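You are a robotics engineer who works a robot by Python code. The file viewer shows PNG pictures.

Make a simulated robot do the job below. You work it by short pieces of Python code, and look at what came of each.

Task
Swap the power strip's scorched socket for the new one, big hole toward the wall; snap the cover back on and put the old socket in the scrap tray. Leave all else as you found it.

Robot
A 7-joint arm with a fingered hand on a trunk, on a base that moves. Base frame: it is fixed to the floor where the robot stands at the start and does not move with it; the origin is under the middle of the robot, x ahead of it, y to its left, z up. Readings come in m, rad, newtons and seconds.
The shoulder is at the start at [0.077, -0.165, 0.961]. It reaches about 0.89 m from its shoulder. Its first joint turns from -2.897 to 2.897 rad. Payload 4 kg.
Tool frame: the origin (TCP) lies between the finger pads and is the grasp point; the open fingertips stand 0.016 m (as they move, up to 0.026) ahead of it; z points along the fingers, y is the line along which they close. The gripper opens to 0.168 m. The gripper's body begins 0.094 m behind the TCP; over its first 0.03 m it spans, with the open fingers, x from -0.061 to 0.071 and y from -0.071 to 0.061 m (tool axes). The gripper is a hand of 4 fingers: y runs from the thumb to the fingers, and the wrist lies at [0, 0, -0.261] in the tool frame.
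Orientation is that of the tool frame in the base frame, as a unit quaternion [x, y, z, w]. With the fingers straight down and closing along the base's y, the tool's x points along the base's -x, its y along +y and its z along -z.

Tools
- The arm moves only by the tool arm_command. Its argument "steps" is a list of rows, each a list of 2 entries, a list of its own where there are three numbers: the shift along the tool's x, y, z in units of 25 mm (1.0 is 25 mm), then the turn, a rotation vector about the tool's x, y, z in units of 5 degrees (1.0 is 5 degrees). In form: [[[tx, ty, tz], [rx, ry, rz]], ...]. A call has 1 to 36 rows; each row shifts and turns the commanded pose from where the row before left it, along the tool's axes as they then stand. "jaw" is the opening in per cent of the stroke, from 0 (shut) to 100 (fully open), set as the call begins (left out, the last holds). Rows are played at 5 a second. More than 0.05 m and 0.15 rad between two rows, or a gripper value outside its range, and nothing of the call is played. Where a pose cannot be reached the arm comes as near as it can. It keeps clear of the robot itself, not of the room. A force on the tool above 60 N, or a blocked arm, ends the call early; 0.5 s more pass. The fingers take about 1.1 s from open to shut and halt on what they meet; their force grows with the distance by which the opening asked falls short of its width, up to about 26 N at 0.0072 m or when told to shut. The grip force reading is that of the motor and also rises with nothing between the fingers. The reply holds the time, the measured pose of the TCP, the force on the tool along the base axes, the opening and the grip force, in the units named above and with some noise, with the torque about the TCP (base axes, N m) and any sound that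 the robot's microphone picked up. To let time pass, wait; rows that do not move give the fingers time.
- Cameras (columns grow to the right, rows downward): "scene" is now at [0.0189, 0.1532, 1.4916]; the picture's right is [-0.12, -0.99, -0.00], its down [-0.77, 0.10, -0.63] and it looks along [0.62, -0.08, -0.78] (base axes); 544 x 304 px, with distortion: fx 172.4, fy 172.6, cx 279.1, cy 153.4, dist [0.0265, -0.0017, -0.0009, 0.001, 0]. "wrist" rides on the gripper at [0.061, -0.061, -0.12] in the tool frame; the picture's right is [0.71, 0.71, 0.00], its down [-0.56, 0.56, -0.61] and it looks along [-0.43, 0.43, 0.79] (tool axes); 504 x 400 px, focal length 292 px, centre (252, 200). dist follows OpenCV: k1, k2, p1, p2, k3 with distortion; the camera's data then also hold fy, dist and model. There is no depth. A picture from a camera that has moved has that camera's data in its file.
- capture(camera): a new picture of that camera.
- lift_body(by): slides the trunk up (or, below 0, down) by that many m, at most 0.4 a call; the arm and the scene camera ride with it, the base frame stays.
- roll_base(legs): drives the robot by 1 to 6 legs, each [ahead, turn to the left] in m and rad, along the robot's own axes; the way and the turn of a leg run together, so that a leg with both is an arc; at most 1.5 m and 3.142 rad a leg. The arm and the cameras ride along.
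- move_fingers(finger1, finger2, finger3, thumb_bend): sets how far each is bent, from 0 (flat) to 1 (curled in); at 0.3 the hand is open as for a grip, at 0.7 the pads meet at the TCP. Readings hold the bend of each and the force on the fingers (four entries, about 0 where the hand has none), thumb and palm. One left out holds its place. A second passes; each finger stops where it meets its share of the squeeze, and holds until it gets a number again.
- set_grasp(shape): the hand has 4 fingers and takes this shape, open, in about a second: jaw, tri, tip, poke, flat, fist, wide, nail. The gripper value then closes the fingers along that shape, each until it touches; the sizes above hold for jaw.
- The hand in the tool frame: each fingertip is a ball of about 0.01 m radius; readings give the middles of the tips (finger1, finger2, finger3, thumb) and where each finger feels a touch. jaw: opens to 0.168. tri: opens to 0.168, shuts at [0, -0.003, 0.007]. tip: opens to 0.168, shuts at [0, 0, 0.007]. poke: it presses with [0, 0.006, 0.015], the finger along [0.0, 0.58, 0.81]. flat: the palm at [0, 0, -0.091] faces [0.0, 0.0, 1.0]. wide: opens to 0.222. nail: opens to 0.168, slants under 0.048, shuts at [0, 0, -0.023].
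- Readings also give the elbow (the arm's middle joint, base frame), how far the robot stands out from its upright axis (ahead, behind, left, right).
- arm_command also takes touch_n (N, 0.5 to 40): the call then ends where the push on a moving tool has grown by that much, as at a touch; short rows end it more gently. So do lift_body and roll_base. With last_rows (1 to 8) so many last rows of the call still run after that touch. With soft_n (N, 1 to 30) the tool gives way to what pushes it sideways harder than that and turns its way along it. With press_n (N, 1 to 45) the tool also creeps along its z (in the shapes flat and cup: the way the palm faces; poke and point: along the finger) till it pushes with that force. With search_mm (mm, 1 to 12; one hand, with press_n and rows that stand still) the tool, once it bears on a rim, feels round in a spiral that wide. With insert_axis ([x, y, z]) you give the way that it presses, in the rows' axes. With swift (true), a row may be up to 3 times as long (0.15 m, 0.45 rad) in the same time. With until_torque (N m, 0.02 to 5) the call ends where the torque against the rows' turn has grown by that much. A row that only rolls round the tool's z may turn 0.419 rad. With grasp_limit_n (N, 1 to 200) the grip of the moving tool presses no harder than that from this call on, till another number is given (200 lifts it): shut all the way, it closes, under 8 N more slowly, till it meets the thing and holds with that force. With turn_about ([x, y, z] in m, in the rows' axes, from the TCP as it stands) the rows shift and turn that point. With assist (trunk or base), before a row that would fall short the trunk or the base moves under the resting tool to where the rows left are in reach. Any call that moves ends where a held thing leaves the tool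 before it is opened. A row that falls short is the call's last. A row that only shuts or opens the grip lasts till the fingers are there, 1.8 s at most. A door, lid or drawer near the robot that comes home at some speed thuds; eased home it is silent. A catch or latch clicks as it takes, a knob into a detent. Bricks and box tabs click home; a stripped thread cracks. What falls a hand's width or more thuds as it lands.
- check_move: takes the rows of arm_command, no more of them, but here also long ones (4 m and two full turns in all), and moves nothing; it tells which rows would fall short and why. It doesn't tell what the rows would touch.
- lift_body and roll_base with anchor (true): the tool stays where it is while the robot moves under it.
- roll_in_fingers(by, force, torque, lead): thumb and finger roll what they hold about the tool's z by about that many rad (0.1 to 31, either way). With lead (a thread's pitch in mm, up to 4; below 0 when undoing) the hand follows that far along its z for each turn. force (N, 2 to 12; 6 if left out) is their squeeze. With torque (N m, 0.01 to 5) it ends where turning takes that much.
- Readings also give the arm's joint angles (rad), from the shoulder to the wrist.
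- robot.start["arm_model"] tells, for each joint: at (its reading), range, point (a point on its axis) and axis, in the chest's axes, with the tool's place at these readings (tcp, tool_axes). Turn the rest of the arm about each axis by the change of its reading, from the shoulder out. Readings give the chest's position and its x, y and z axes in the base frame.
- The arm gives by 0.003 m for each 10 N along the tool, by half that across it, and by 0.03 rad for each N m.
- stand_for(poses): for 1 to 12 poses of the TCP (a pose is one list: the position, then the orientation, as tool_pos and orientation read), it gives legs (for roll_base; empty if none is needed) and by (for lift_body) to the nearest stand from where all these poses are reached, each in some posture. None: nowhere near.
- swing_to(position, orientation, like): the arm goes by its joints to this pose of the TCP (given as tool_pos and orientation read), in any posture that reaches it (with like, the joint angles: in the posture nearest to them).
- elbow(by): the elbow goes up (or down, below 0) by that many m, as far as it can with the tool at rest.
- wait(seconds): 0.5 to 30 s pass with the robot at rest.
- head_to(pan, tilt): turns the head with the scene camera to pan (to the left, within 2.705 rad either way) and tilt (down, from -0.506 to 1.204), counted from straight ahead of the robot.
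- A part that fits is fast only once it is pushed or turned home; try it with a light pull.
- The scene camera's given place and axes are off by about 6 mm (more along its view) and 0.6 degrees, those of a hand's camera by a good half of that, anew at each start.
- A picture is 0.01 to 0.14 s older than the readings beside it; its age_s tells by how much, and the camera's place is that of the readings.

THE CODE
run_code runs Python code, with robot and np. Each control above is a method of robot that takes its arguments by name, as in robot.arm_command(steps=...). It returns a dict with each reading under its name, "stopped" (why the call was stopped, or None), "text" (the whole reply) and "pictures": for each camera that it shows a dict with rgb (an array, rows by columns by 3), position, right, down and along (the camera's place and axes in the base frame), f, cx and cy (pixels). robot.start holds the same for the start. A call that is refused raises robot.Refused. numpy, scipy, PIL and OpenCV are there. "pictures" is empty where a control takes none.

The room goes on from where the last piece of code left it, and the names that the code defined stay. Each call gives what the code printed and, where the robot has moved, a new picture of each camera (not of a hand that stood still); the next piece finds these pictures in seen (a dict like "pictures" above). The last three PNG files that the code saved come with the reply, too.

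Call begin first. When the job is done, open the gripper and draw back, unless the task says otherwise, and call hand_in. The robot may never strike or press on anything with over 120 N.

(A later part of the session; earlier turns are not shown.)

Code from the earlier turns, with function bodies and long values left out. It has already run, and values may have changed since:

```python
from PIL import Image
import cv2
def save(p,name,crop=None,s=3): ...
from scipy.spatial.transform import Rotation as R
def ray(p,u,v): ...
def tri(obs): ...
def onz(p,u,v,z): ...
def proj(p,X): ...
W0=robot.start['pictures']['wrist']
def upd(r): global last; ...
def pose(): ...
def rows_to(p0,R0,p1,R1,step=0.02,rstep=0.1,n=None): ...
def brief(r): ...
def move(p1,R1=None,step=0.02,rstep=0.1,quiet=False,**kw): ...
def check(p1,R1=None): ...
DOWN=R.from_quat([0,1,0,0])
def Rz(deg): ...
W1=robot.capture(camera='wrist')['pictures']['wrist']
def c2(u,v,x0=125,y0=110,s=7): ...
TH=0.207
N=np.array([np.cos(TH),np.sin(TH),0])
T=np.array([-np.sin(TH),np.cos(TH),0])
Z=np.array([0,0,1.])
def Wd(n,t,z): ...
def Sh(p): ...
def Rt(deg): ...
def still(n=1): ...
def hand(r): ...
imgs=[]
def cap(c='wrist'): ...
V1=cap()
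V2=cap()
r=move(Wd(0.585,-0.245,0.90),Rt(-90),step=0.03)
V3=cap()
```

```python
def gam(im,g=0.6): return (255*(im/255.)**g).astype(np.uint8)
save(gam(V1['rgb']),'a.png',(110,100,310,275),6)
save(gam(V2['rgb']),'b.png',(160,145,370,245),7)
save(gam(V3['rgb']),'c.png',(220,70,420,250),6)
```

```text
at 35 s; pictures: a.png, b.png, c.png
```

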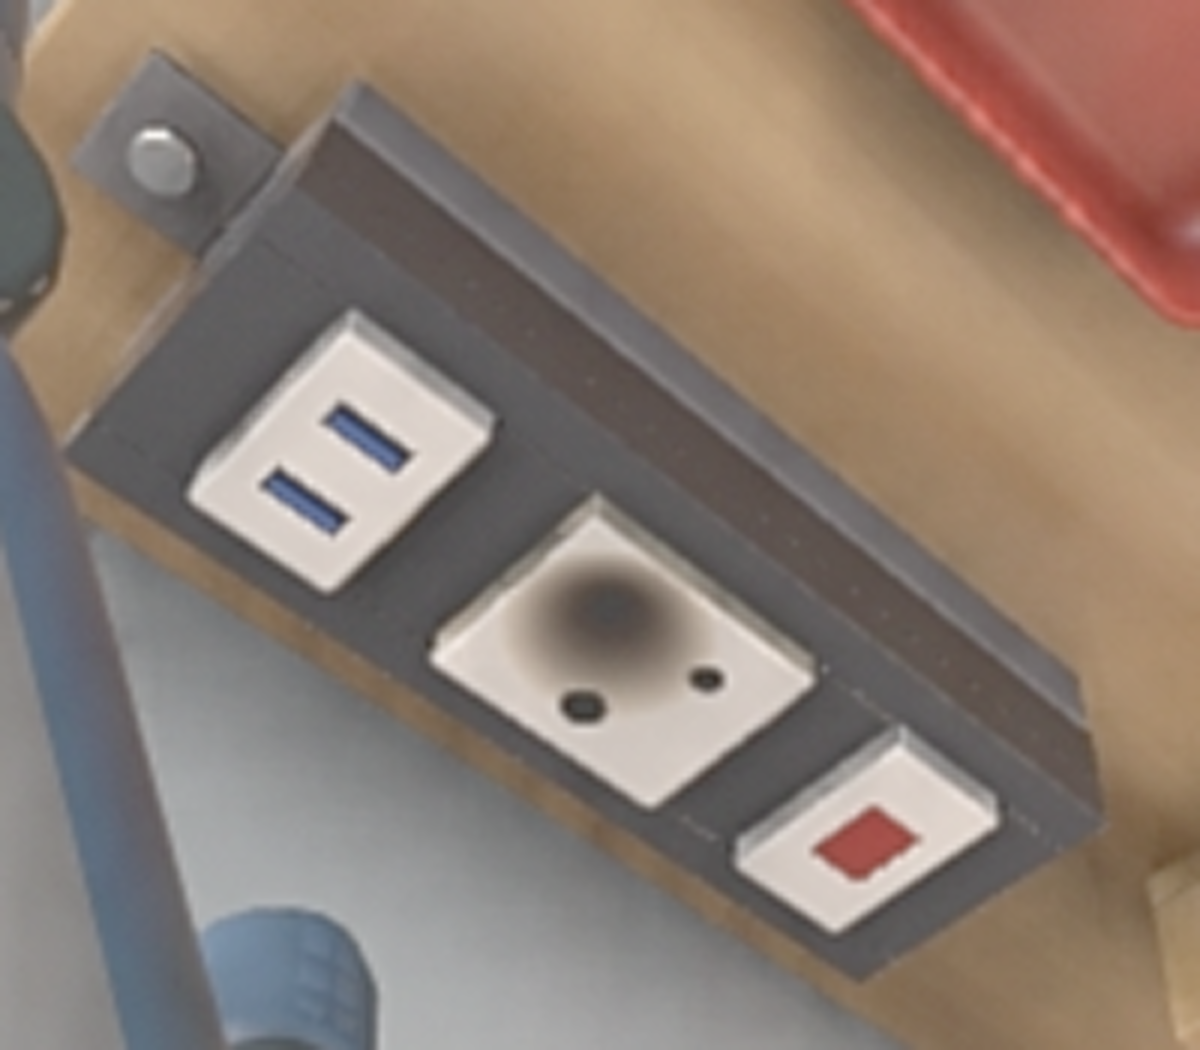

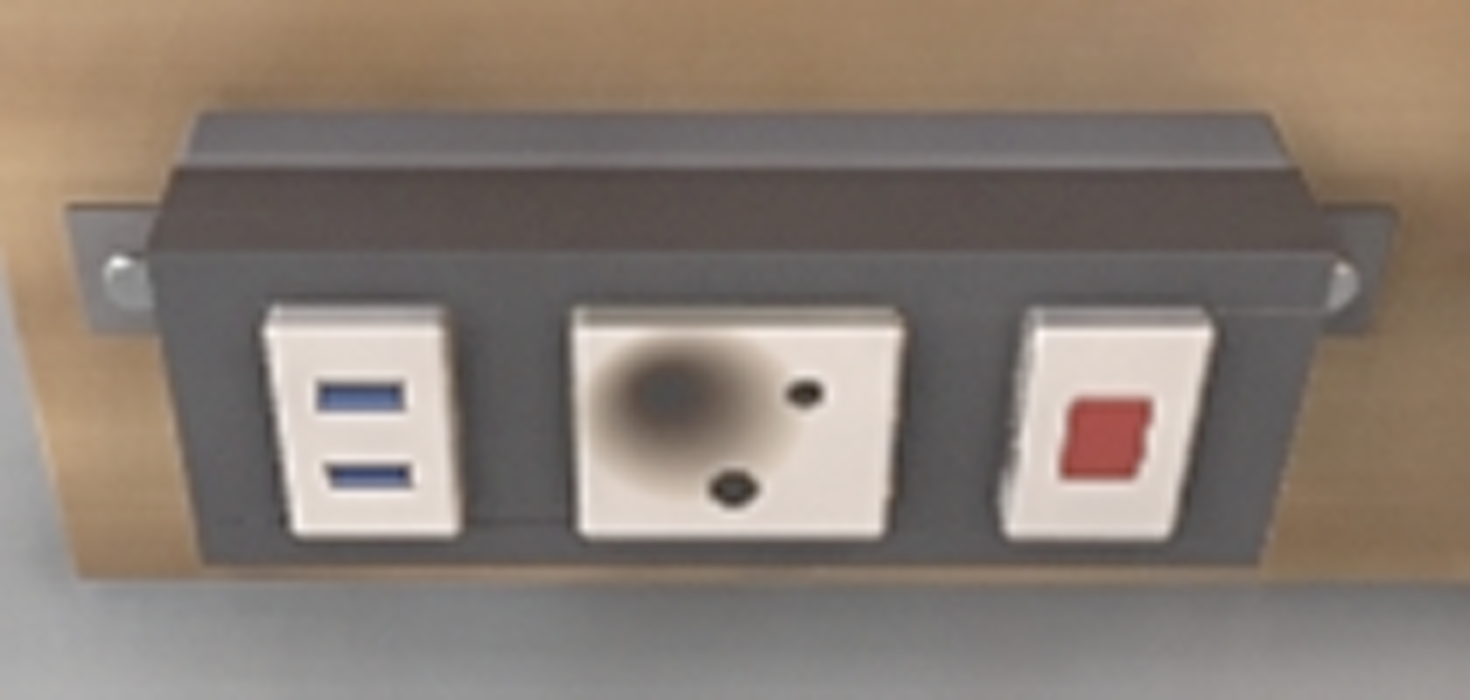

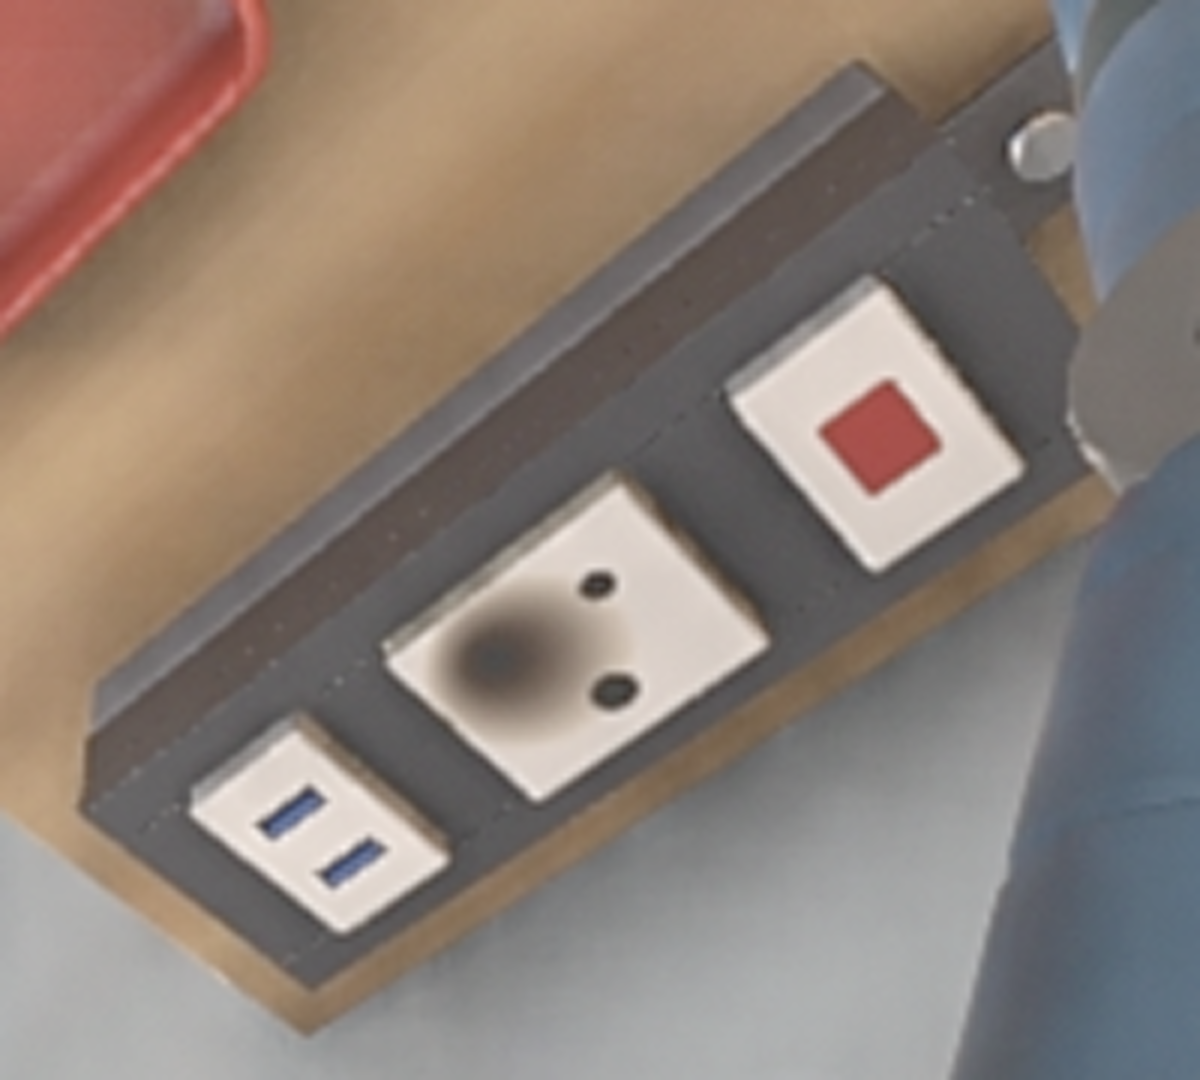

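```python
from scipy.optimize import least_squares
def O(p,x0,y0,s,d): return [(p,k,x0+u/s,y0+v/s) for k,(u,v) in d.items()]
OBS=O(V1,110,100,6,dict(big=(584,707),small=(706,679),usb_f=(367,437),usb_r=(304,502),sw=(866,843),cov_fR=(297,188),cov_rR=(65,458),cov_rL=(862,982),cov_fL=(1103,825),covb_fR=(334,120),base_fR=(360,80),covb_fL=(1090,728),base_fL=(1078,675),sock_fR=(597,510),sock_rR=(430,657),sock_rL=(652,810),sock_fL=(815,682),tab_fR=(157,50),tab_rR=(72,160)))
OBS+=O(V2,160,145,7,dict(big=(734,488),small=(805,393),usb_f=(360,397),usb_r=(369,476),sw=(1106,439),cov_fR=(148,251),cov_rR=(203,565),cov_rL=(1260,565),cov_fL=(1338,252),covb_fR=(174,167),base_fR=(200,113),covb_fL=(1297,169),base_fL=(1268,115),sock_fR=(571,325),sock_rR=(580,539),sock_rL=(886,539),sock_fL=(904,326),shelf=(78,580),tab_fR=(66,206),tab_rR=(90,333)))
OBS+=O(V3,220,70,6,dict(big=(615,691),small=(597,584),usb_f=(292,813),usb_r=(351,863),sw=(881,437),cov_fR=(80,808),cov_rR=(311,990),cov_fL=(942,137),covb_fR=(88,735),covb_fL=(887,88),base_fL=(860,60),base_fR=(95,685),sock_fR=(385,662),sock_rR=(538,803),sock_rL=(771,641),sock_fL=(618,483),shelf=(308,1036)))
OBS+=O(W1,125,110,7,dict(big=(625,641),small=(731,596),usb_f=(375,418),usb_r=(334,489),sw=(923,738),cov_rR=(122,485),cov_rL=(962,882),sock_fR=(592,456),sock_rR=(478,616),sock_rL=(713,737),sock_fL=(835,579),tab_fR=(148,110),tab_rR=(95,216),base_fR=(322,100)))
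OBS+=O(W0,120,150,5,dict(big=(386,704),small=(429,689),sw=(515,735)))
def corr(p,x):
    if 'dist' in p: return p
    C=np.stack([p['right'],p['down'],p['along']],1)
    q=dict(p);q['position']=np.array(p['position'])+C@x[:3]
    C2=C@R.from_rotvec(x[3:6]).as_matrix()
    q['right'],q['down'],q['along']=C2.T
    return q
def bundle(OBS):
    names=sorted({o[1] for o in OBS})
    X0=np.array([tri([(p,u,v) for p,k,u,v in OBS if k==n])[0] for n in names])
    views=[]
    for o in OBS:
        if not any(o[0] is v for v in views): views.append(o[0])
    vi=[[i for i,v in enumerate(views) if v is o[0]][0] for o in OBS]
    nv=len(views)
    def res(x):
        dv=x[6:6+6*nv].reshape(-1,6);X=x[6+6*nv:].reshape(-1,3)
        cs=[corr(v,x[:6]+dv[i]) for i,v in enumerate(views)]
        r=[(proj(cs[i],X[names.index(k)])[0]-[u,v])/0.35 for i,(p,k,u,v) in zip(vi,OBS)]
        return np.concatenate(r+[x[:3]/0.003,x[3:6]/0.006,(dv[:,:3]/0.0004).ravel(),(dv[:,3:]/0.001).ravel()])
    s=least_squares(res,np.concatenate([np.zeros(6+6*nv),X0.ravel()]),x_scale=0.001,loss='soft_l1')
    cov=np.linalg.inv(s.jac.T@s.jac)
    print('he',s.x[:6],'sd',np.sqrt(np.diag(cov))[:6],'rms px',0.35*np.sqrt(np.mean(s.fun[:2*len(OBS)]**2)))
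    return s.x[:6],dict(zip(names,s.x[6+6*nv:].reshape(-1,3)))
HE,PTS=bundle(OBS)
for k,v in PTS.items(): print(k,Sh(v))
# wall foot in V2
for u in [20,255]:
    print('baseboard',[Sh(onz(corr(V2,HE),u/2,v/2,z)) for v,z in [(131,0),(145,0.08),(145,0.1)]])
```

```text
he [-0.0006 -0.0045 -0.0026 -0.0037 -0.0003  0.0034] sd [0.001  0.0034 0.0041 0.0028 0.0027 0.0039] rms px 0.22622000709693474
base_fL [ 0.6405 -0.165   0.7567]
base_fR [ 0.6383 -0.3238  0.7569]
big [ 0.6767 -0.2449  0.7988]
cov_fL [ 0.6393 -0.1648  0.7946]
cov_fR [ 0.6376 -0.3241  0.7939]
cov_rL [ 0.6954 -0.1656  0.7954]
cov_rR [ 0.6942 -0.3245  0.7953]
covb_fL [ 0.6392 -0.1652  0.7732]
covb_fR [ 0.6377 -0.3243  0.7727]
shelf [ 0.735  -0.3602  0.7553]
small [ 0.6593 -0.2352  0.7987]
sock_fL [ 0.6479 -0.2228  0.7986]
sock_fR [ 0.6475 -0.2668  0.7984]
sock_rL [ 0.6864 -0.2227  0.7987]
sock_rR [ 0.686  -0.2673  0.7982]
sw [ 0.6677 -0.1926  0.7987]
tab_fR [ 0.6548 -0.3467  0.7569]
tab_rR [ 0.6771 -0.3469  0.7585]
usb_f [ 0.6595 -0.2971  0.7984]
usb_r [ 0.6742 -0.2972  0.7989]
baseboard [array([ 0.7184, -1.0584,  0.    ]), array([ 0.7199, -1.0059,  0.08  ]), array([ 0.7149, -0.9899,  0.1   ])]
baseboard [array([ 0.7232, -0.6718,  0.    ]), array([ 0.7243, -0.6446,  0.08  ]), array([ 0.7191, -0.6362,  0.1   ])]
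at 35 s; pictures: none, as the robot has not moved
```

```python
def ext(r):
    x,y,h=r['robot x, y, heading'];f=np.array([np.cos(h),np.sin(h)])
    return r['stands out'][0]-(np.array(r['tool_pos'][:2])-[x,y])@f
r=move(Wd(0.585,-0.245,0.94),Rt(-90));print(ext(r))
r=upd(robot.set_grasp(shape='tip'));print(ext(r))
for j in [70,55,45,35,30,23,10]:
    r=upd(robot.arm_command(steps=still(3),jaw=j));print(j,round(ext(r),4),r['gripper_width'],r['bend'],r['fingertips'][1],r['fingertips'][3])
for b in [0.4,0.5,0.6,0.7,0.8,0.9,1.0]:
    r=upd(robot.move_fingers(finger2=b,thumb_bend=0.3));print(b,round(ext(r),4),r['bend'],r['fingertips'][1],r['fingertips'][3])
```

```text
time=35.5 tool_pos=[0.623, -0.1214, 0.9397] force=[1.1, -0.4, -0.1] moment=[-0.01, -0.01, 0.02] gripper_width=0.1681 finger_force=0.0 | stopped: None
   > joints allow a turn about the tool's z of: [3.665, -2.793]
0.10465333882466682
0.10472922498209575
70 0.0948 0.1163 [0.05, 0.42, 0.05, 0.42] [-0.0012, 0.0688, 0.0073] [-0.0003, -0.068, 0.0059]
55 0.0907 0.0922 [0.04, 0.48, 0.05, 0.48] [-0.0006, 0.0546, 0.0075] [0.0002, -0.056, 0.0068]
45 0.0877 0.0741 [0.05, 0.52, 0.05, 0.53] [0.0001, 0.0471, 0.0076] [-0.0002, -0.0465, 0.0073]
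35 0.0827 0.0593 [0.04, 0.56, 0.04, 0.56] [-0.0003, 0.0385, 0.0064] [-0.0004, -0.0393, 0.0071]
30 0.0798 0.0504 [0.05, 0.59, 0.05, 0.58] [0.0005, 0.0343, 0.0067] [0.0, -0.0345, 0.0072]
23 0.0758 0.0387 [0.06, 0.61, 0.05, 0.6] [0.0002, 0.0274, 0.0063] [-0.0004, -0.028, 0.0059]
10 0.0678 0.0181 [0.06, 0.67, 0.06, 0.66] [-0.0002, 0.0158, 0.0043] [-0.0002, -0.0173, 0.0062]
0.4 0.0857 [0.05, 0.5, 0.05, 0.3] [-0.0005, 0.052, 0.0089] [-0.0002, -0.0928, 0.0065]
0.5 0.0898 [0.05, 0.5, 0.05, 0.3] [0.0006, 0.0518, 0.007] [-0.0004, -0.0944, 0.0067]
0.6 0.0778 [0.05, 0.6, 0.05, 0.3] [-0.0002, 0.0312, 0.007] [-0.0004, -0.0944, 0.0067]
0.7 0.0618 [0.05, 0.69, 0.05, 0.3] [-0.0009, 0.0111, 0.0076] [-0.0004, -0.0944, 0.0067]
0.8 0.0578 [0.05, 0.79, 0.05, 0.3] [-0.0002, -0.0081, -0.0082] [-0.0004, -0.0944, 0.0067]
0.9 0.0578 [0.05, 0.9, 0.05, 0.3] [0.0005, -0.0199, -0.0284] [-0.0004, -0.0944, 0.0067]
1.0 0.0588 [0.05, 0.99, 0.05, 0.3] [0.0008, -0.0238, -0.0511] [-0.0004, -0.0944, 0.0067]
at 54 s; pictures: scene, wrist
```

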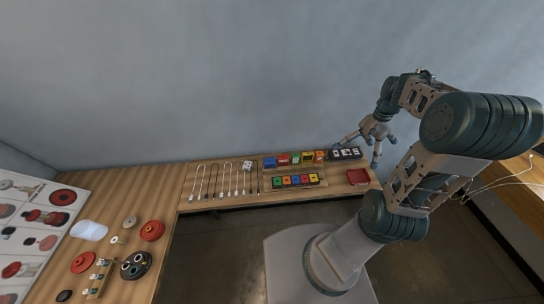

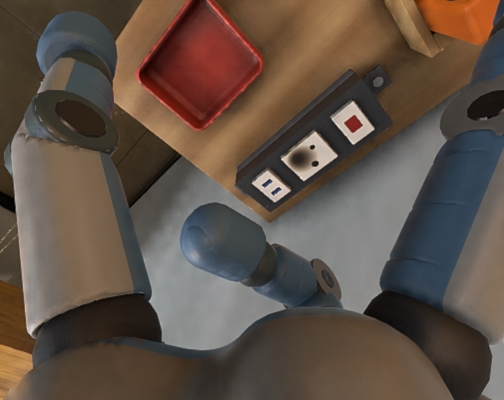

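```python
r=upd(robot.set_grasp(shape='jaw'))
r=move(Wd(0.50,-0.17,0.98),Rt(-45),step=0.03);M1=cap()
r=move(Wd(0.52,0.03,1.0),Rt(-45),step=0.04);M2=cap()
r=move(Wd(0.55,0.245,0.97),Rt(-45),step=0.04);M3=cap()
save(M1,'a.png',None,2);save(M2,'b.png',None,2);save(M3,'c.png',None,2)
print(r['joint angles'],r['elbow'])
```

```text
time=57.3 tool_pos=[0.5218, -0.0644, 0.9799] force=[0.7, 0.0, -0.3] moment=[-0.04, -0.02, -0.02] gripper_width=0.1679 finger_force=0.1 | stopped: None
   > joints allow a turn about the tool's z of: [4.538, -2.094]
time=59.0 tool_pos=[0.504, 0.1379, 1.0] force=[0.2, -0.8, 0.6] moment=[-0.02, 0.02, 0.0] gripper_width=0.1679 finger_force=0.1 | stopped: None
   > joints allow a turn about the tool's z of: [3.142, -2.793]
time=60.7 tool_pos=[0.4875, 0.3523, 0.9713] force=[-0.2, -0.9, -0.4] moment=[0.01, 0.01, 0.02] gripper_width=0.1679 finger_force=0.0 | stopped: None
   > joints allow a turn about the tool's z of: [2.793, -3.142]
[0.267, -1.258, 0.077, 1.854, -0.005, 1.213, 0.225] [0.3909, 0.0909, 1.2965]
at 61 s; pictures: scene, wrist, a.png, b.png, c.png
```

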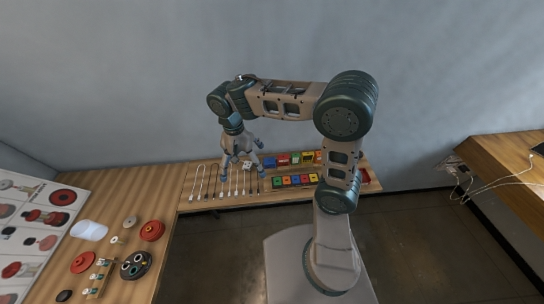

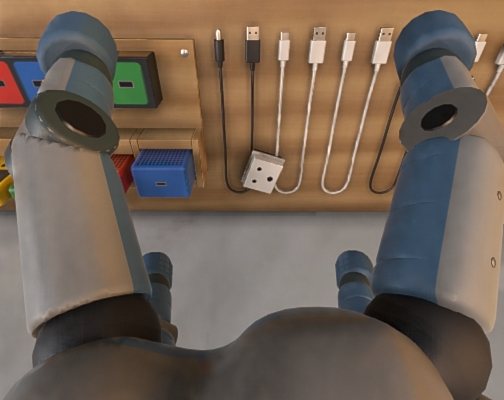

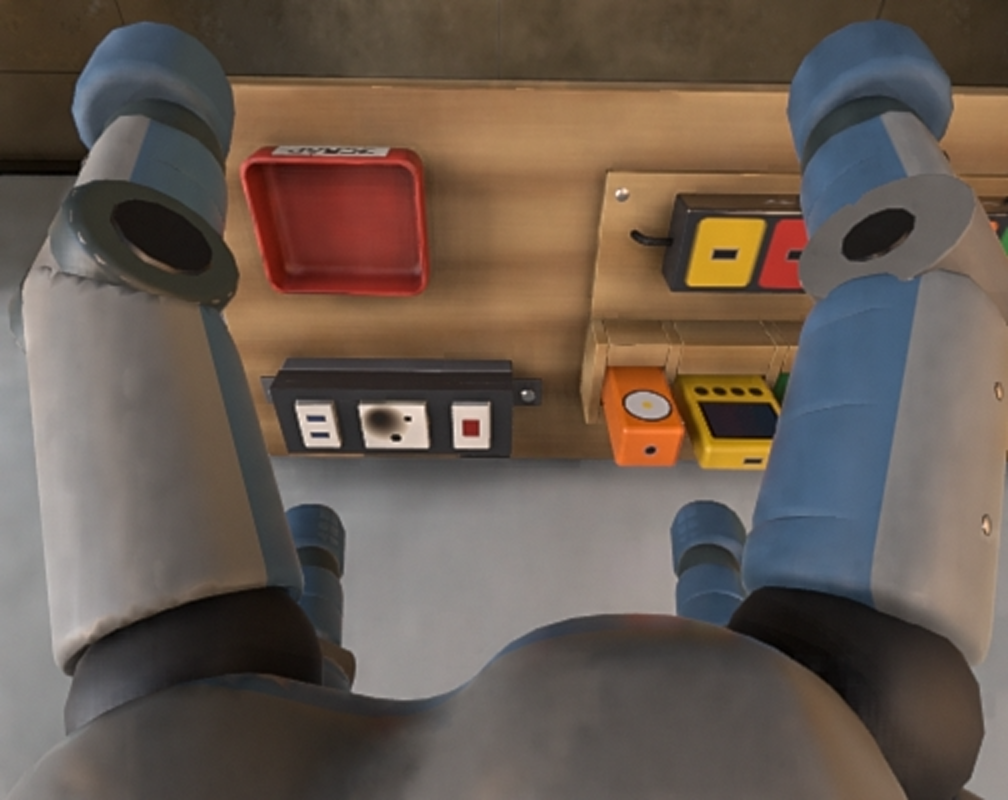

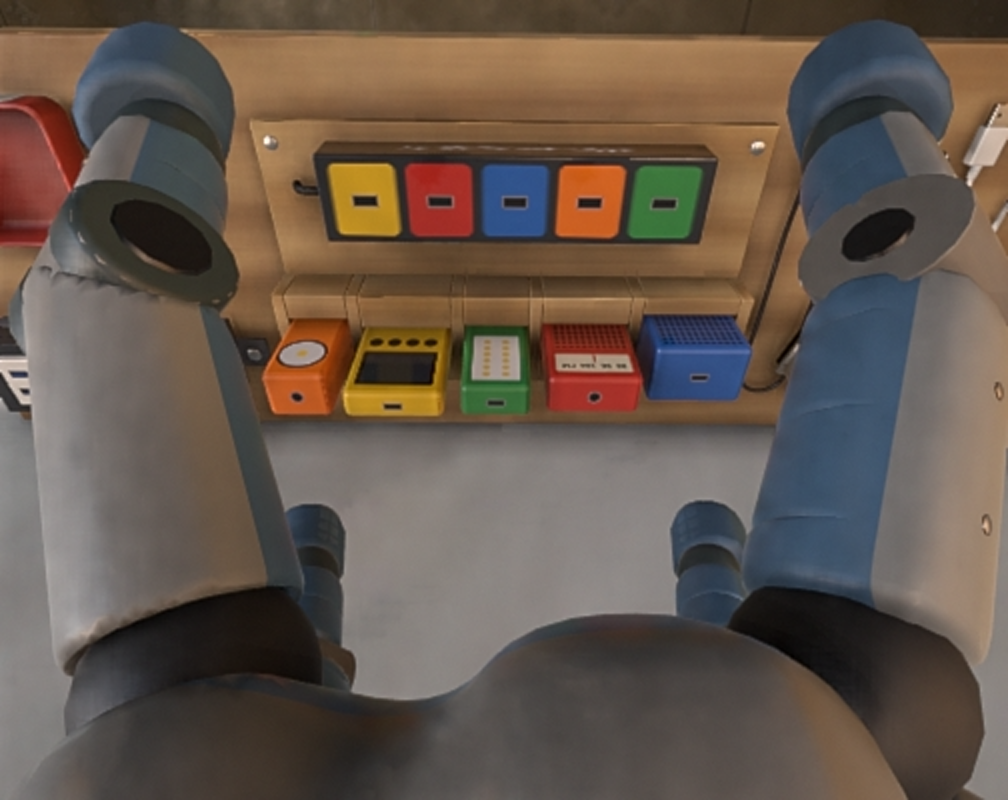

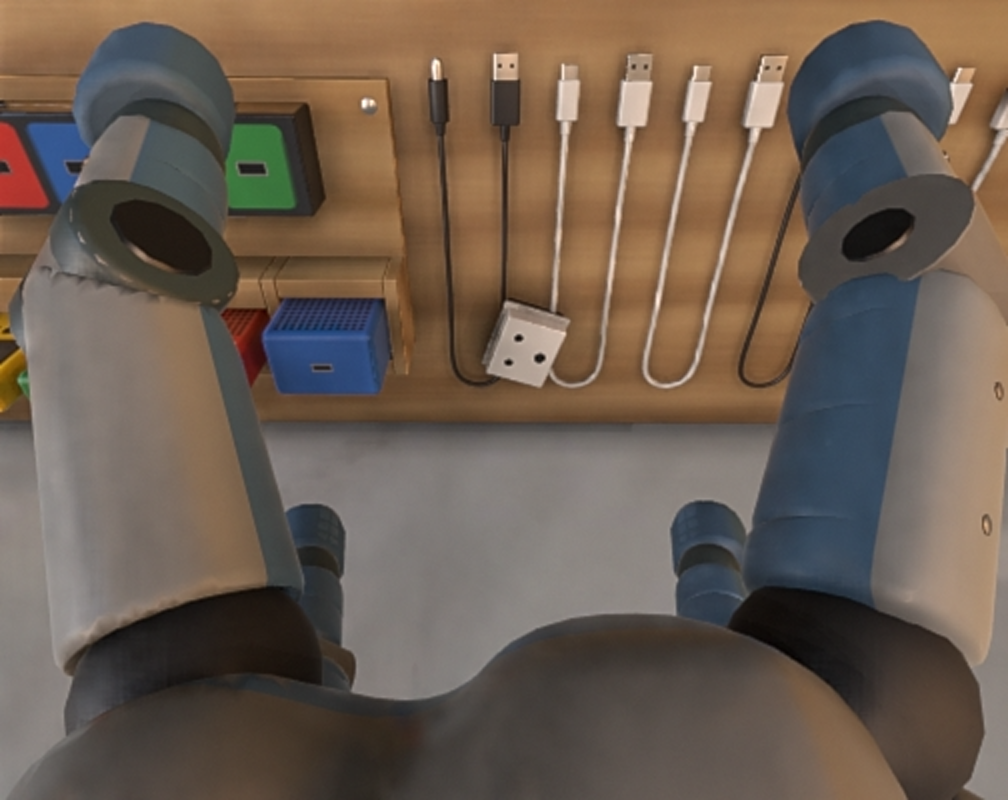

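```python
print(Sh(onz(corr(M3,HE),262,174,0.78)))
r=move(Wd(0.61,0.25,0.87),Rt(-45),step=0.03);N1=cap()
r=move(Wd(0.605,0.265,0.885),Rt(-100),step=0.03);N2=cap()
r=move(Wd(0.605,0.25,0.885),Rt(10),step=0.03);N3=cap()
def cropat(p,X,h=50,s=8,g=0.8):
    u,v=proj(corr(p,HE),X)[0];x0=int(np.clip(u-h,0,p['rgb'].shape[1]-2*h));y0=int(np.clip(v-h,0,p['rgb'].shape[0]-2*h))
    print('crop',x0,y0,s)
    return cv2.resize(gam(p['rgb'][y0:y0+2*h,x0:x0+2*h],g),None,fx=s,fy=s,interpolation=cv2.INTER_CUBIC)
Xn=onz(corr(M3,HE),262,174,0.78)
for p,n in zip([N1,N2,N3],'abc'): Image.fromarray(cropat(p,Xn,55,8)).save(n+'.png')
```

```text
[0.6601 0.2562 0.78  ]
time=62.1 tool_pos=[0.5465, 0.3708, 0.8692] force=[0.6, 0.5, 0.0] moment=[0.03, -0.02, -0.01] gripper_width=0.1679 finger_force=0.0 | stopped: None
   > joints allow a turn about the tool's z of: [2.967, -3.142]
time=64.5 tool_pos=[0.5388, 0.384, 0.887] force=[0.2, 0.3, 1.1] moment=[-0.01, -0.01, -0.01] gripper_width=0.1679 finger_force=0.1 | stopped: None
   > joints allow a turn about the tool's z of: [1.92, -4.014]
time=68.9 tool_pos=[0.5412, 0.3679, 0.8849] force=[-0.2, -0.2, 0.6] moment=[-0.03, 0.02, -0.02] gripper_width=0.1679 finger_force=0.2 | stopped: None
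   > joints allow a turn about the tool's z of: [3.84, -2.094]
crop 203 121 8
crop 243 102 8
crop 150 103 8
at 69 s; pictures: scene, wrist, a.png, b.png, c.png
```

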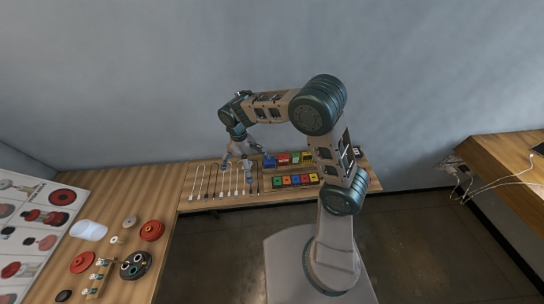

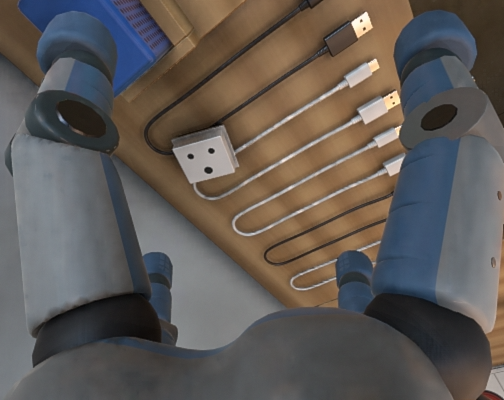

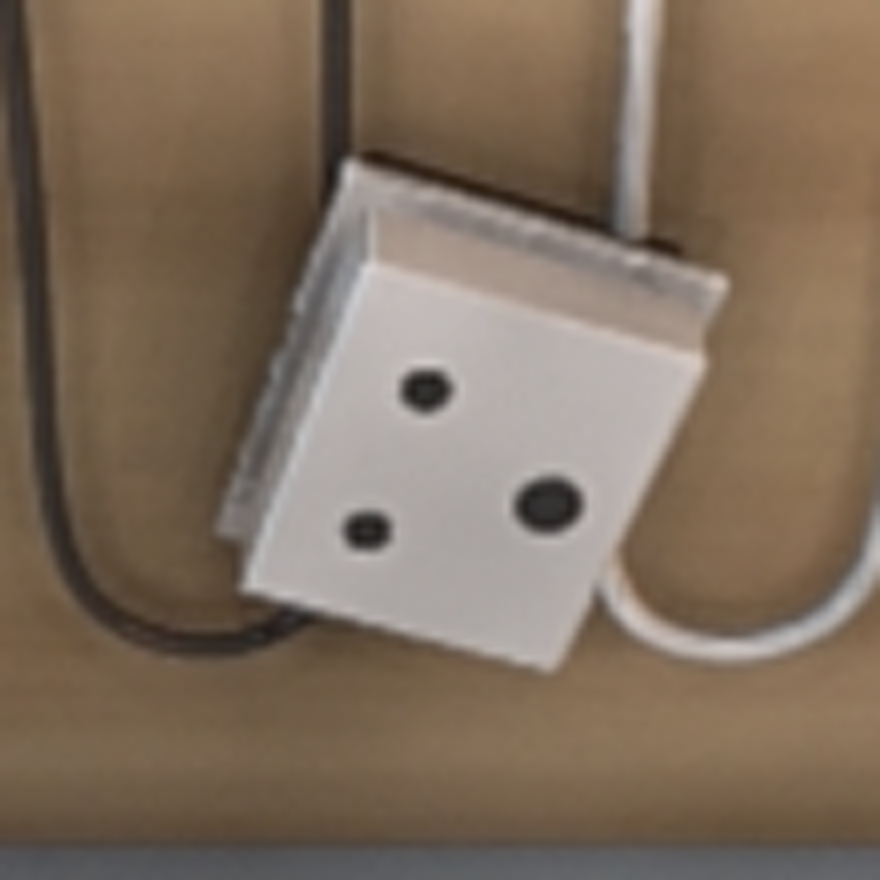

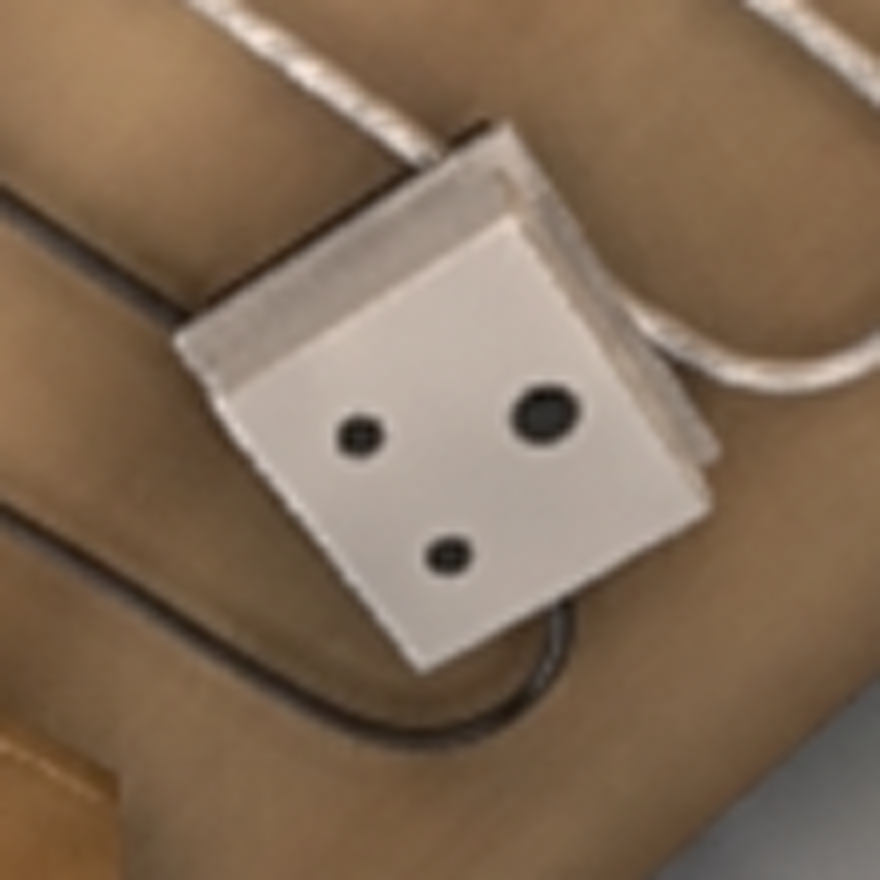

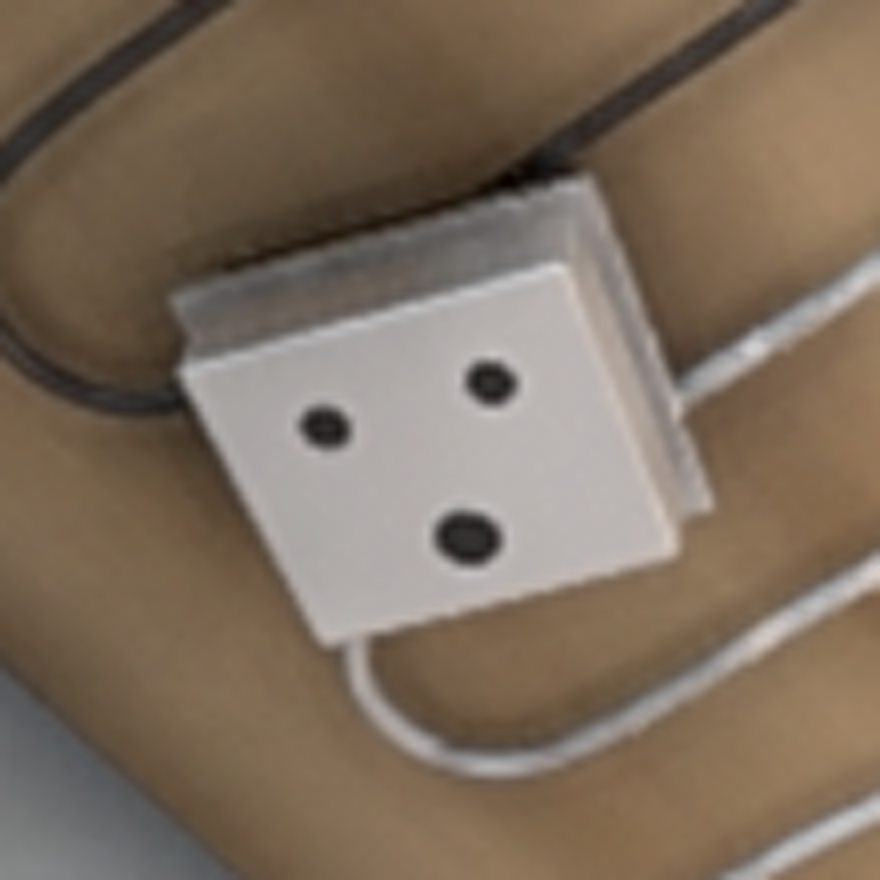

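```python
OBS2=list(OBS)
OBS2+=O(N1,203,121,8,dict(n_fL=(368,262),n_fR=(243,588),n_rR=(553,673),n_rL=(706,358),n_sL=(426,390),n_sR=(367,531),n_big=(549,505),nf_fL=(346,160),nf_fR=(217,530),nf_rL=(727,278)))
OBS2+=O(N2,243,102,8,dict(n_fL=(218,404),n_fR=(422,673),n_rR=(713,507),n_rL=(516,212),n_sL=(360,436),n_sR=(449,555),n_big=(546,414),nf_fL=(173,342),nf_rL=(508,123)))
OBS2+=O(N3,150,103,8,dict(n_fR=(183,372),n_fL=(563,263),n_rL=(680,551),n_rR=(326,647),n_sR=(326,427),n_sL=(491,383),n_big=(468,538),nf_fR=(171,300),nf_fL=(590,176),nf_rL=(714,508)))
OBS2+=O(M3,0,0,2,dict(n_big=(539.5,358),n_sL=(518.5,338),n_sR=(508.5,362.5)))
OBS2+=O(M1,0,0,2,dict(big=(396,438),small=(407.5,419),sw=(471.5,428),usb_f=(316.5,418.5),usb_r=(320,435)))
HE,PTS=bundle(OBS2)
for k,v in PTS.items(): print(k,Sh(v))
def ortho(p,z,n0,n1,t0,t1,res=0.0005):
    ns=np.arange(n1,n0,-res);ts=np.arange(t1,t0,-res)
    G=ns[:,None,None]*N+ts[None,:,None]*T+z*Z
    uv=proj(corr(p,HE),G.reshape(-1,3)).reshape(len(ns),len(ts),2).astype(np.float32)-0.5
    return cv2.remap(p['rgb'],uv[...,0],uv[...,1],cv2.INTER_CUBIC)
def grid(im,n1,t1,res,step=0.02):
    im=im.copy();h,w=im.shape[:2]
    for n in np.arange(np.floor(n1/step)*step,n1-h*res,-step):
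        y=int(round((n1-n)/res));cv2.line(im,(0,y),(12,y),(255,255,0),1);cv2.putText(im,f'{n:.2f}',(14,y+4),0,0.4,(255,255,0),1)
    for t in np.arange(np.floor(t1/step)*step,t1-w*res,-step):
        x=int(round((t1-t)/res));cv2.line(im,(x,0),(x,12),(255,255,0),1);cv2.putText(im,f'{t:.2f}',(x-18,24),0,0.35,(255,255,0),1)
    return im
Image.fromarray(grid(ortho(M1,0.756,0.44,0.76,-0.38,0.0,0.0004),0.76,0.0,0.0004)).save('a.png')
```

```text
he [-0.0012 -0.0039 -0.0027 -0.0033  0.0006  0.0041] sd [0.0008 0.0033 0.004  0.0022 0.0024 0.0035] rms px 0.20205809725349574
base_fL [ 0.6404 -0.1655  0.7579]
base_fR [ 0.6381 -0.3239  0.7581]
big [ 0.6764 -0.2453  0.8   ]
cov_fL [ 0.6392 -0.1653  0.7957]
cov_fR [ 0.6374 -0.3241  0.7951]
cov_rL [ 0.6952 -0.1661  0.7964]
cov_rR [ 0.6938 -0.3246  0.7964]
covb_fL [ 0.6391 -0.1657  0.7744]
covb_fR [ 0.6376 -0.3243  0.7739]
n_big [0.6652 0.2665 0.784 ]
n_fL [0.6358 0.2471 0.7833]
n_fR [0.6757 0.2331 0.7847]
n_rL [0.6475 0.282  0.7832]
n_rR [0.6882 0.2681 0.784 ]
n_sL [0.6504 0.2531 0.7841]
n_sR [0.6683 0.2469 0.7842]
nf_fL [0.6317 0.2451 0.7702]
nf_fR [0.6778 0.2296 0.771 ]
nf_rL [0.6457 0.2857 0.7703]
shelf [ 0.7345 -0.3601  0.7565]
small [ 0.6591 -0.2356  0.7999]
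sock_fL [ 0.6478 -0.2232  0.7997]
sock_fR [ 0.6473 -0.267   0.7995]
sock_rL [ 0.6862 -0.2231  0.7998]
sock_rR [ 0.6857 -0.2676  0.7993]
sw [ 0.6675 -0.1931  0.7998]
tab_fR [ 0.6546 -0.3466  0.7581]
tab_rR [ 0.6768 -0.3468  0.7597]
usb_f [ 0.6594 -0.2972  0.7994]
usb_r [ 0.6739 -0.2973  0.7999]
at 69 s; pictures: a.png
```

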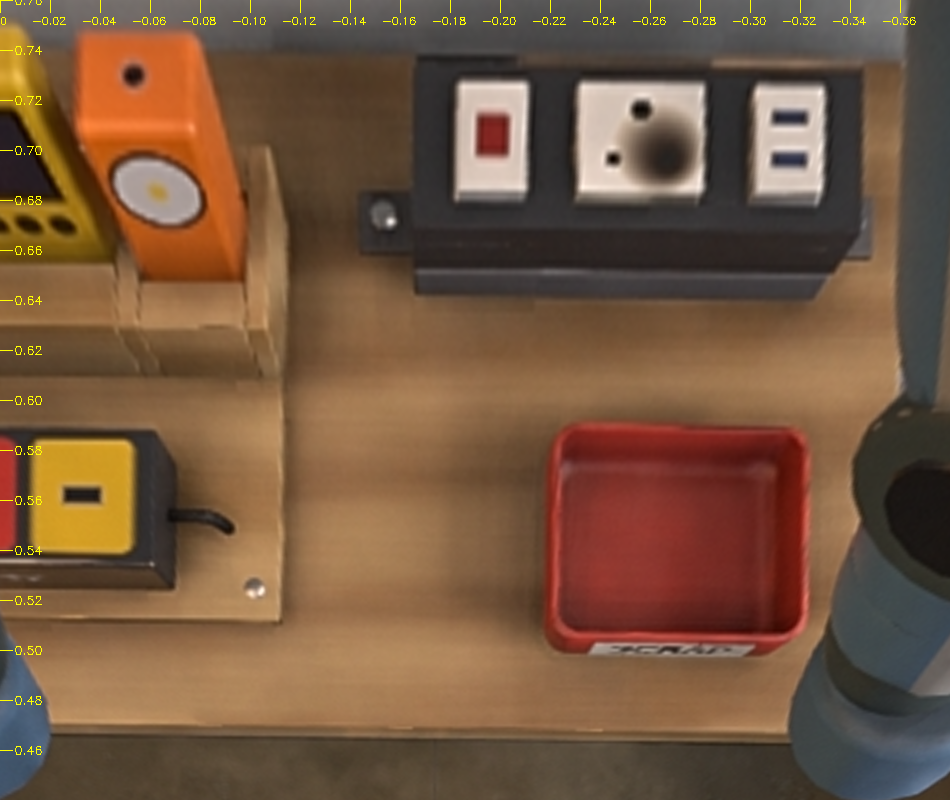

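```python
r=move(Wd(0.53,0.24,0.99),Rt(-45),step=0.03)
r=move(Wd(0.52,-0.165,0.97),Rt(-90),step=0.04)
r=upd(robot.arm_command(steps=still(4),jaw=8));hand(r)
r=move(Wd(0.53,-0.165,0.80),Rt(-90),step=0.03)
r=move(Wd(0.53,-0.165,0.765),Rt(-90),step=0.0015,touch_n=2);hand(r);print(Sh(r['tool_pos']))
r=upd(robot.wait(seconds=0.5));brief(r);print(Sh(r['tool_pos']))
r=move(Wd(0.53,-0.165,0.92),Rt(-90),step=0.03)
```

```text
time=71.3 tool_pos=[0.4677, 0.3434, 0.9891] force=[-0.5, 0.5, 0.5] moment=[-0.01, -0.03, 0.01] gripper_width=0.1679 finger_force=0.0 | stopped: None
   > joints allow a turn about the tool's z of: [2.793, -3.142]
time=74.7 tool_pos=[0.5424, -0.0521, 0.9713] force=[-0.2, -0.4, -0.7] moment=[0.0, 0.04, 0.02] gripper_width=0.1679 finger_force=0.0 | stopped: None
   > joints allow a turn about the tool's z of: [3.665, -2.967]
jaw w 0.0136 bend [0.67, 0.67, 0.67, 0.67] tips [[0.0158, 0.0, 0.0059], [0.0004, 0.0162, 0.0072], [-0.0154, 0.0004, 0.0062], [-0.0003, -0.0168, 0.0072]] ff [0.0, 0.1, 0.0, 0.1, 0.1, 0.0]
time=79.9 tool_pos=[0.5539, -0.0528, 0.8015] force=[-0.1, -0.2, 0.4] moment=[0.01, -0.02, 0.02] gripper_width=0.0137 finger_force=0.1 | stopped: None
   > joints allow a turn about the tool's z of: [3.142, -2.967]
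time=83.8 tool_pos=[0.5523, -0.0536, 0.7769] force=[-1.0, -0.5, 0.2] moment=[0.03, 0.0, -0.02] gripper_width=0.014 finger_force=0.1 | stopped: stopped in row 17: the force on the tool changed by as much as was asked; the commanded pose now lies on the row's line, as far along as the tool got
   > touch: [-, -, -, [-0.0035, -0.0171, 0.0178]]
   > joints allow a turn about the tool's z of: [3.142, -2.967]
   > stopped in row 17: the force on the tool changed by as much as was asked; the commanded pose now lies on the row's line, as far along as the tool got
jaw w 0.014 bend [0.67, 0.67, 0.67, 0.67] tips [[0.0158, 0.0, 0.0059], [0.0004, 0.0162, 0.0072], [-0.0154, 0.0004, 0.0062], [-0.0003, -0.0168, 0.0072]] ff [0.0, 0.2, 0.1, 0.1, 0.6, 0.0]
[ 0.5295 -0.166   0.7769]
time=84.3 tool_pos=[0.5523, -0.0536, 0.7769] force=[0.0, -0.2, 0.9] moment=[0.03, 0.0, -0.01] gripper_width=0.014 finger_force=0.1 | stopped: None
   > mean force: [0.36, 0.05, 0.45]
   > touch: [-, -, -, [-0.0039, -0.0171, 0.018]]
[ 0.5295 -0.166   0.7769]
time=85.8 tool_pos=[0.5536, -0.0521, 0.9202] force=[-0.3, -0.9, 0.3] moment=[0.0, 0.0, 0.01] gripper_width=0.0136 finger_force=0.0 | stopped: None
   > joints allow a turn about the tool's z of: [3.142, -2.967]
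at 86 s; pictures: scene, wrist
```

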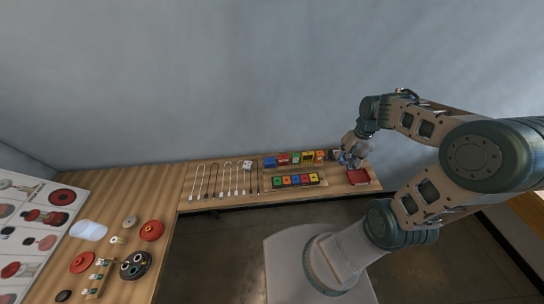

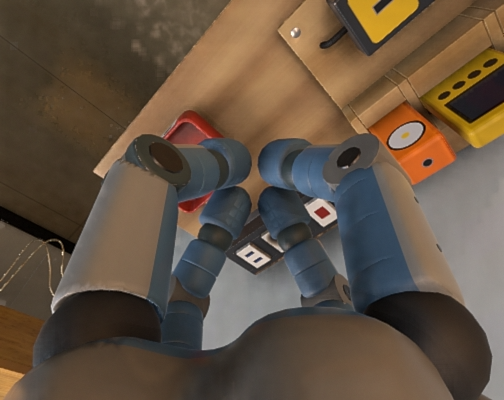

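```python
r=upd(robot.arm_command(steps=still(4),jaw=100))
r=move(Wd(0.615,-0.245,0.90),Rt(-90),step=0.02)
r=move(Wd(0.650,-0.245,0.90),Rt(-90),step=0.0015,touch_n=2);hand(r);print(Sh(r['tool_pos']),ext(r))
r=move(Wd(0.62,-0.245,0.90),Rt(-90),step=0.01)
r=upd(robot.arm_command(steps=still(4),jaw=28));hand(r)
r=move(Wd(0.64,-0.245,0.90),Rt(-90),step=0.01)
r=move(Wd(0.680,-0.245,0.90),Rt(-90),step=0.0015,touch_n=2);hand(r);print(Sh(r['tool_pos']),ext(r))
r=move(Wd(0.62,-0.245,0.90),Rt(-90),step=0.01)
```

```text
time=89.5 tool_pos=[0.6511, -0.1138, 0.9014] force=[-0.4, -0.9, 0.5] moment=[-0.01, -0.03, 0.04] gripper_width=0.1668 finger_force=0.1 | stopped: None
   > joints allow a turn about the tool's z of: [3.491, -2.793]
time=93.7 tool_pos=[0.672, -0.1094, 0.9002] force=[-2.3, -0.6, -0.5] moment=[0.02, 0.04, 0.02] gripper_width=0.1669 finger_force=0.1 | stopped: stopped in row 18: the force on the tool changed by as much as was asked; the commanded pose now lies on the row's line, as far along as the tool got
   > touch: [-, [-0.0012, 0.1013, 0.0086], -, -]
   > joints allow a turn about the tool's z of: [3.491, -2.793]
   > stopped in row 18: the force on the tool changed by as much as was asked; the commanded pose now lies on the row's line, as far along as the tool got
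jaw w 0.1669 bend [0.3, 0.31, 0.3, 0.3] tips [[0.0932, -0.0003, 0.006], [-0.0004, 0.092, 0.0072], [-0.0929, -0.0003, 0.0059], [-0.0004, -0.0937, 0.0077]] ff [0.0, 2.7, 0.0, 0.0, 0.0, 0.0]
[ 0.6352 -0.2452  0.9002] 0.10421665106705125
time=94.6 tool_pos=[0.6569, -0.1124, 0.8989] force=[-0.2, 0.2, 0.9] moment=[0.02, 0.04, -0.01] gripper_width=0.1668 finger_force=0.1 | stopped: None
   > joints allow a turn about the tool's z of: [3.491, -2.793]
jaw w 0.0466 bend [0.59, 0.59, 0.59, 0.59] tips [[0.0327, 0.0005, 0.0067], [0.0, 0.0332, 0.0065], [-0.0332, 0.0001, 0.007], [-0.0001, -0.0332, 0.007]] ff [0.1, 0.1, 0.0, 0.0, 0.0, 0.1]
time=98.5 tool_pos=[0.6775, -0.1082, 0.8997] force=[0.4, -0.1, -0.4] moment=[-0.02, 0.0, 0.02] gripper_width=0.0466 finger_force=0.0 | stopped: None
   > joints allow a turn about the tool's z of: [3.491, -2.793]
time=102.1 tool_pos=[0.6972, -0.1031, 0.8995] force=[-1.3, -0.4, -0.3] moment=[0.0, -0.03, 0.02] gripper_width=0.0466 finger_force=0.0 | stopped: stopped in row 15: the force on the tool changed by as much as was asked; the commanded pose now lies on the row's line, as far along as the tool got
   > touch: [-, [-0.0004, 0.0743, -0.0439], -, -]
   > joints allow a turn about the tool's z of: [3.491, -2.793]
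   > stopped in row 15: the force on the tool changed by as much as was asked; the commanded pose now lies on the row's line, as far along as the tool got
jaw w 0.0466 bend [0.59, 0.59, 0.59, 0.59] tips [[0.0327, 0.0005, 0.0067], [-0.0007, 0.0318, 0.0072], [-0.0332, 0.0001, 0.007], [-0.0001, -0.0332, 0.007]] ff [0.1, 1.4, 0.1, 0.1, 0.0, 0.0]
[ 0.6611 -0.2442  0.8995] 0.07924985046956157
time=103.6 tool_pos=[0.6576, -0.1135, 0.9012] force=[-0.1, -0.1, 0.0] moment=[-0.02, 0.02, 0.03] gripper_width=0.0465 finger_force=0.1 | stopped: None
   > joints allow a turn about the tool's z of: [3.491, -2.793]
at 104 s; pictures: scene, wrist
```

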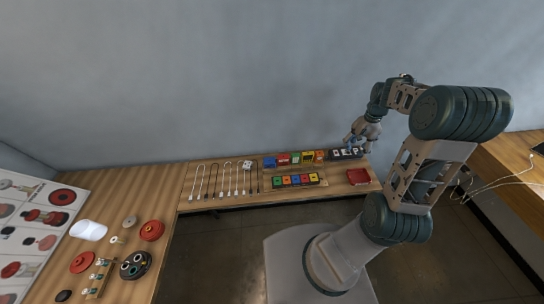

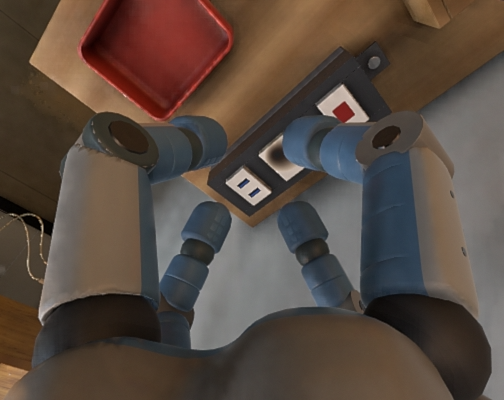

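```python
def q(Rr): return Rr.as_quat().tolist()
for P,a in [((0.52,0.64,0.78),-90),((0.50,0.66,0.78),0),((0.50,0.66,0.9),0),((0.40,0.66,0.78),0),((0.40,0.66,0.9),0)]:
    r=robot.stand_for(poses=[list(Wd(*P))+q(Rt(a))]);print(P,a,r['text'].replace('\n',' '))
S=cap('scene')
Image.fromarray(grid(ortho(S,0.759,0.1,0.8,0.2,1.1,0.001),0.8,1.1,0.001,0.05)).save('a.png')
```

```text
(0.52, 0.64, 0.78) -90 legs: [[0.0, 1.107], [0.3354, 0.0], [0.0, -1.107]] by: 0.0
(0.5, 0.66, 0.78) 0 legs: [[0.0, -1.571], [-0.375, 0.0], [0.0, 1.571]] by: 0.0
(0.5, 0.66, 0.9) 0 legs: [[0.0, -1.571], [-0.3, 0.0], [0.0, 2.094]] by: 0.0
(0.4, 0.66, 0.78) 0 legs: [[0.0, -1.571], [-0.375, 0.0], [0.0, 1.571]] by: 0.0
(0.4, 0.66, 0.9) 0 legs: [[0.0, -1.571], [-0.375, 0.0], [0.0, 1.571]] by: 0.0
at 104 s; pictures: scene, wrist, a.png
```

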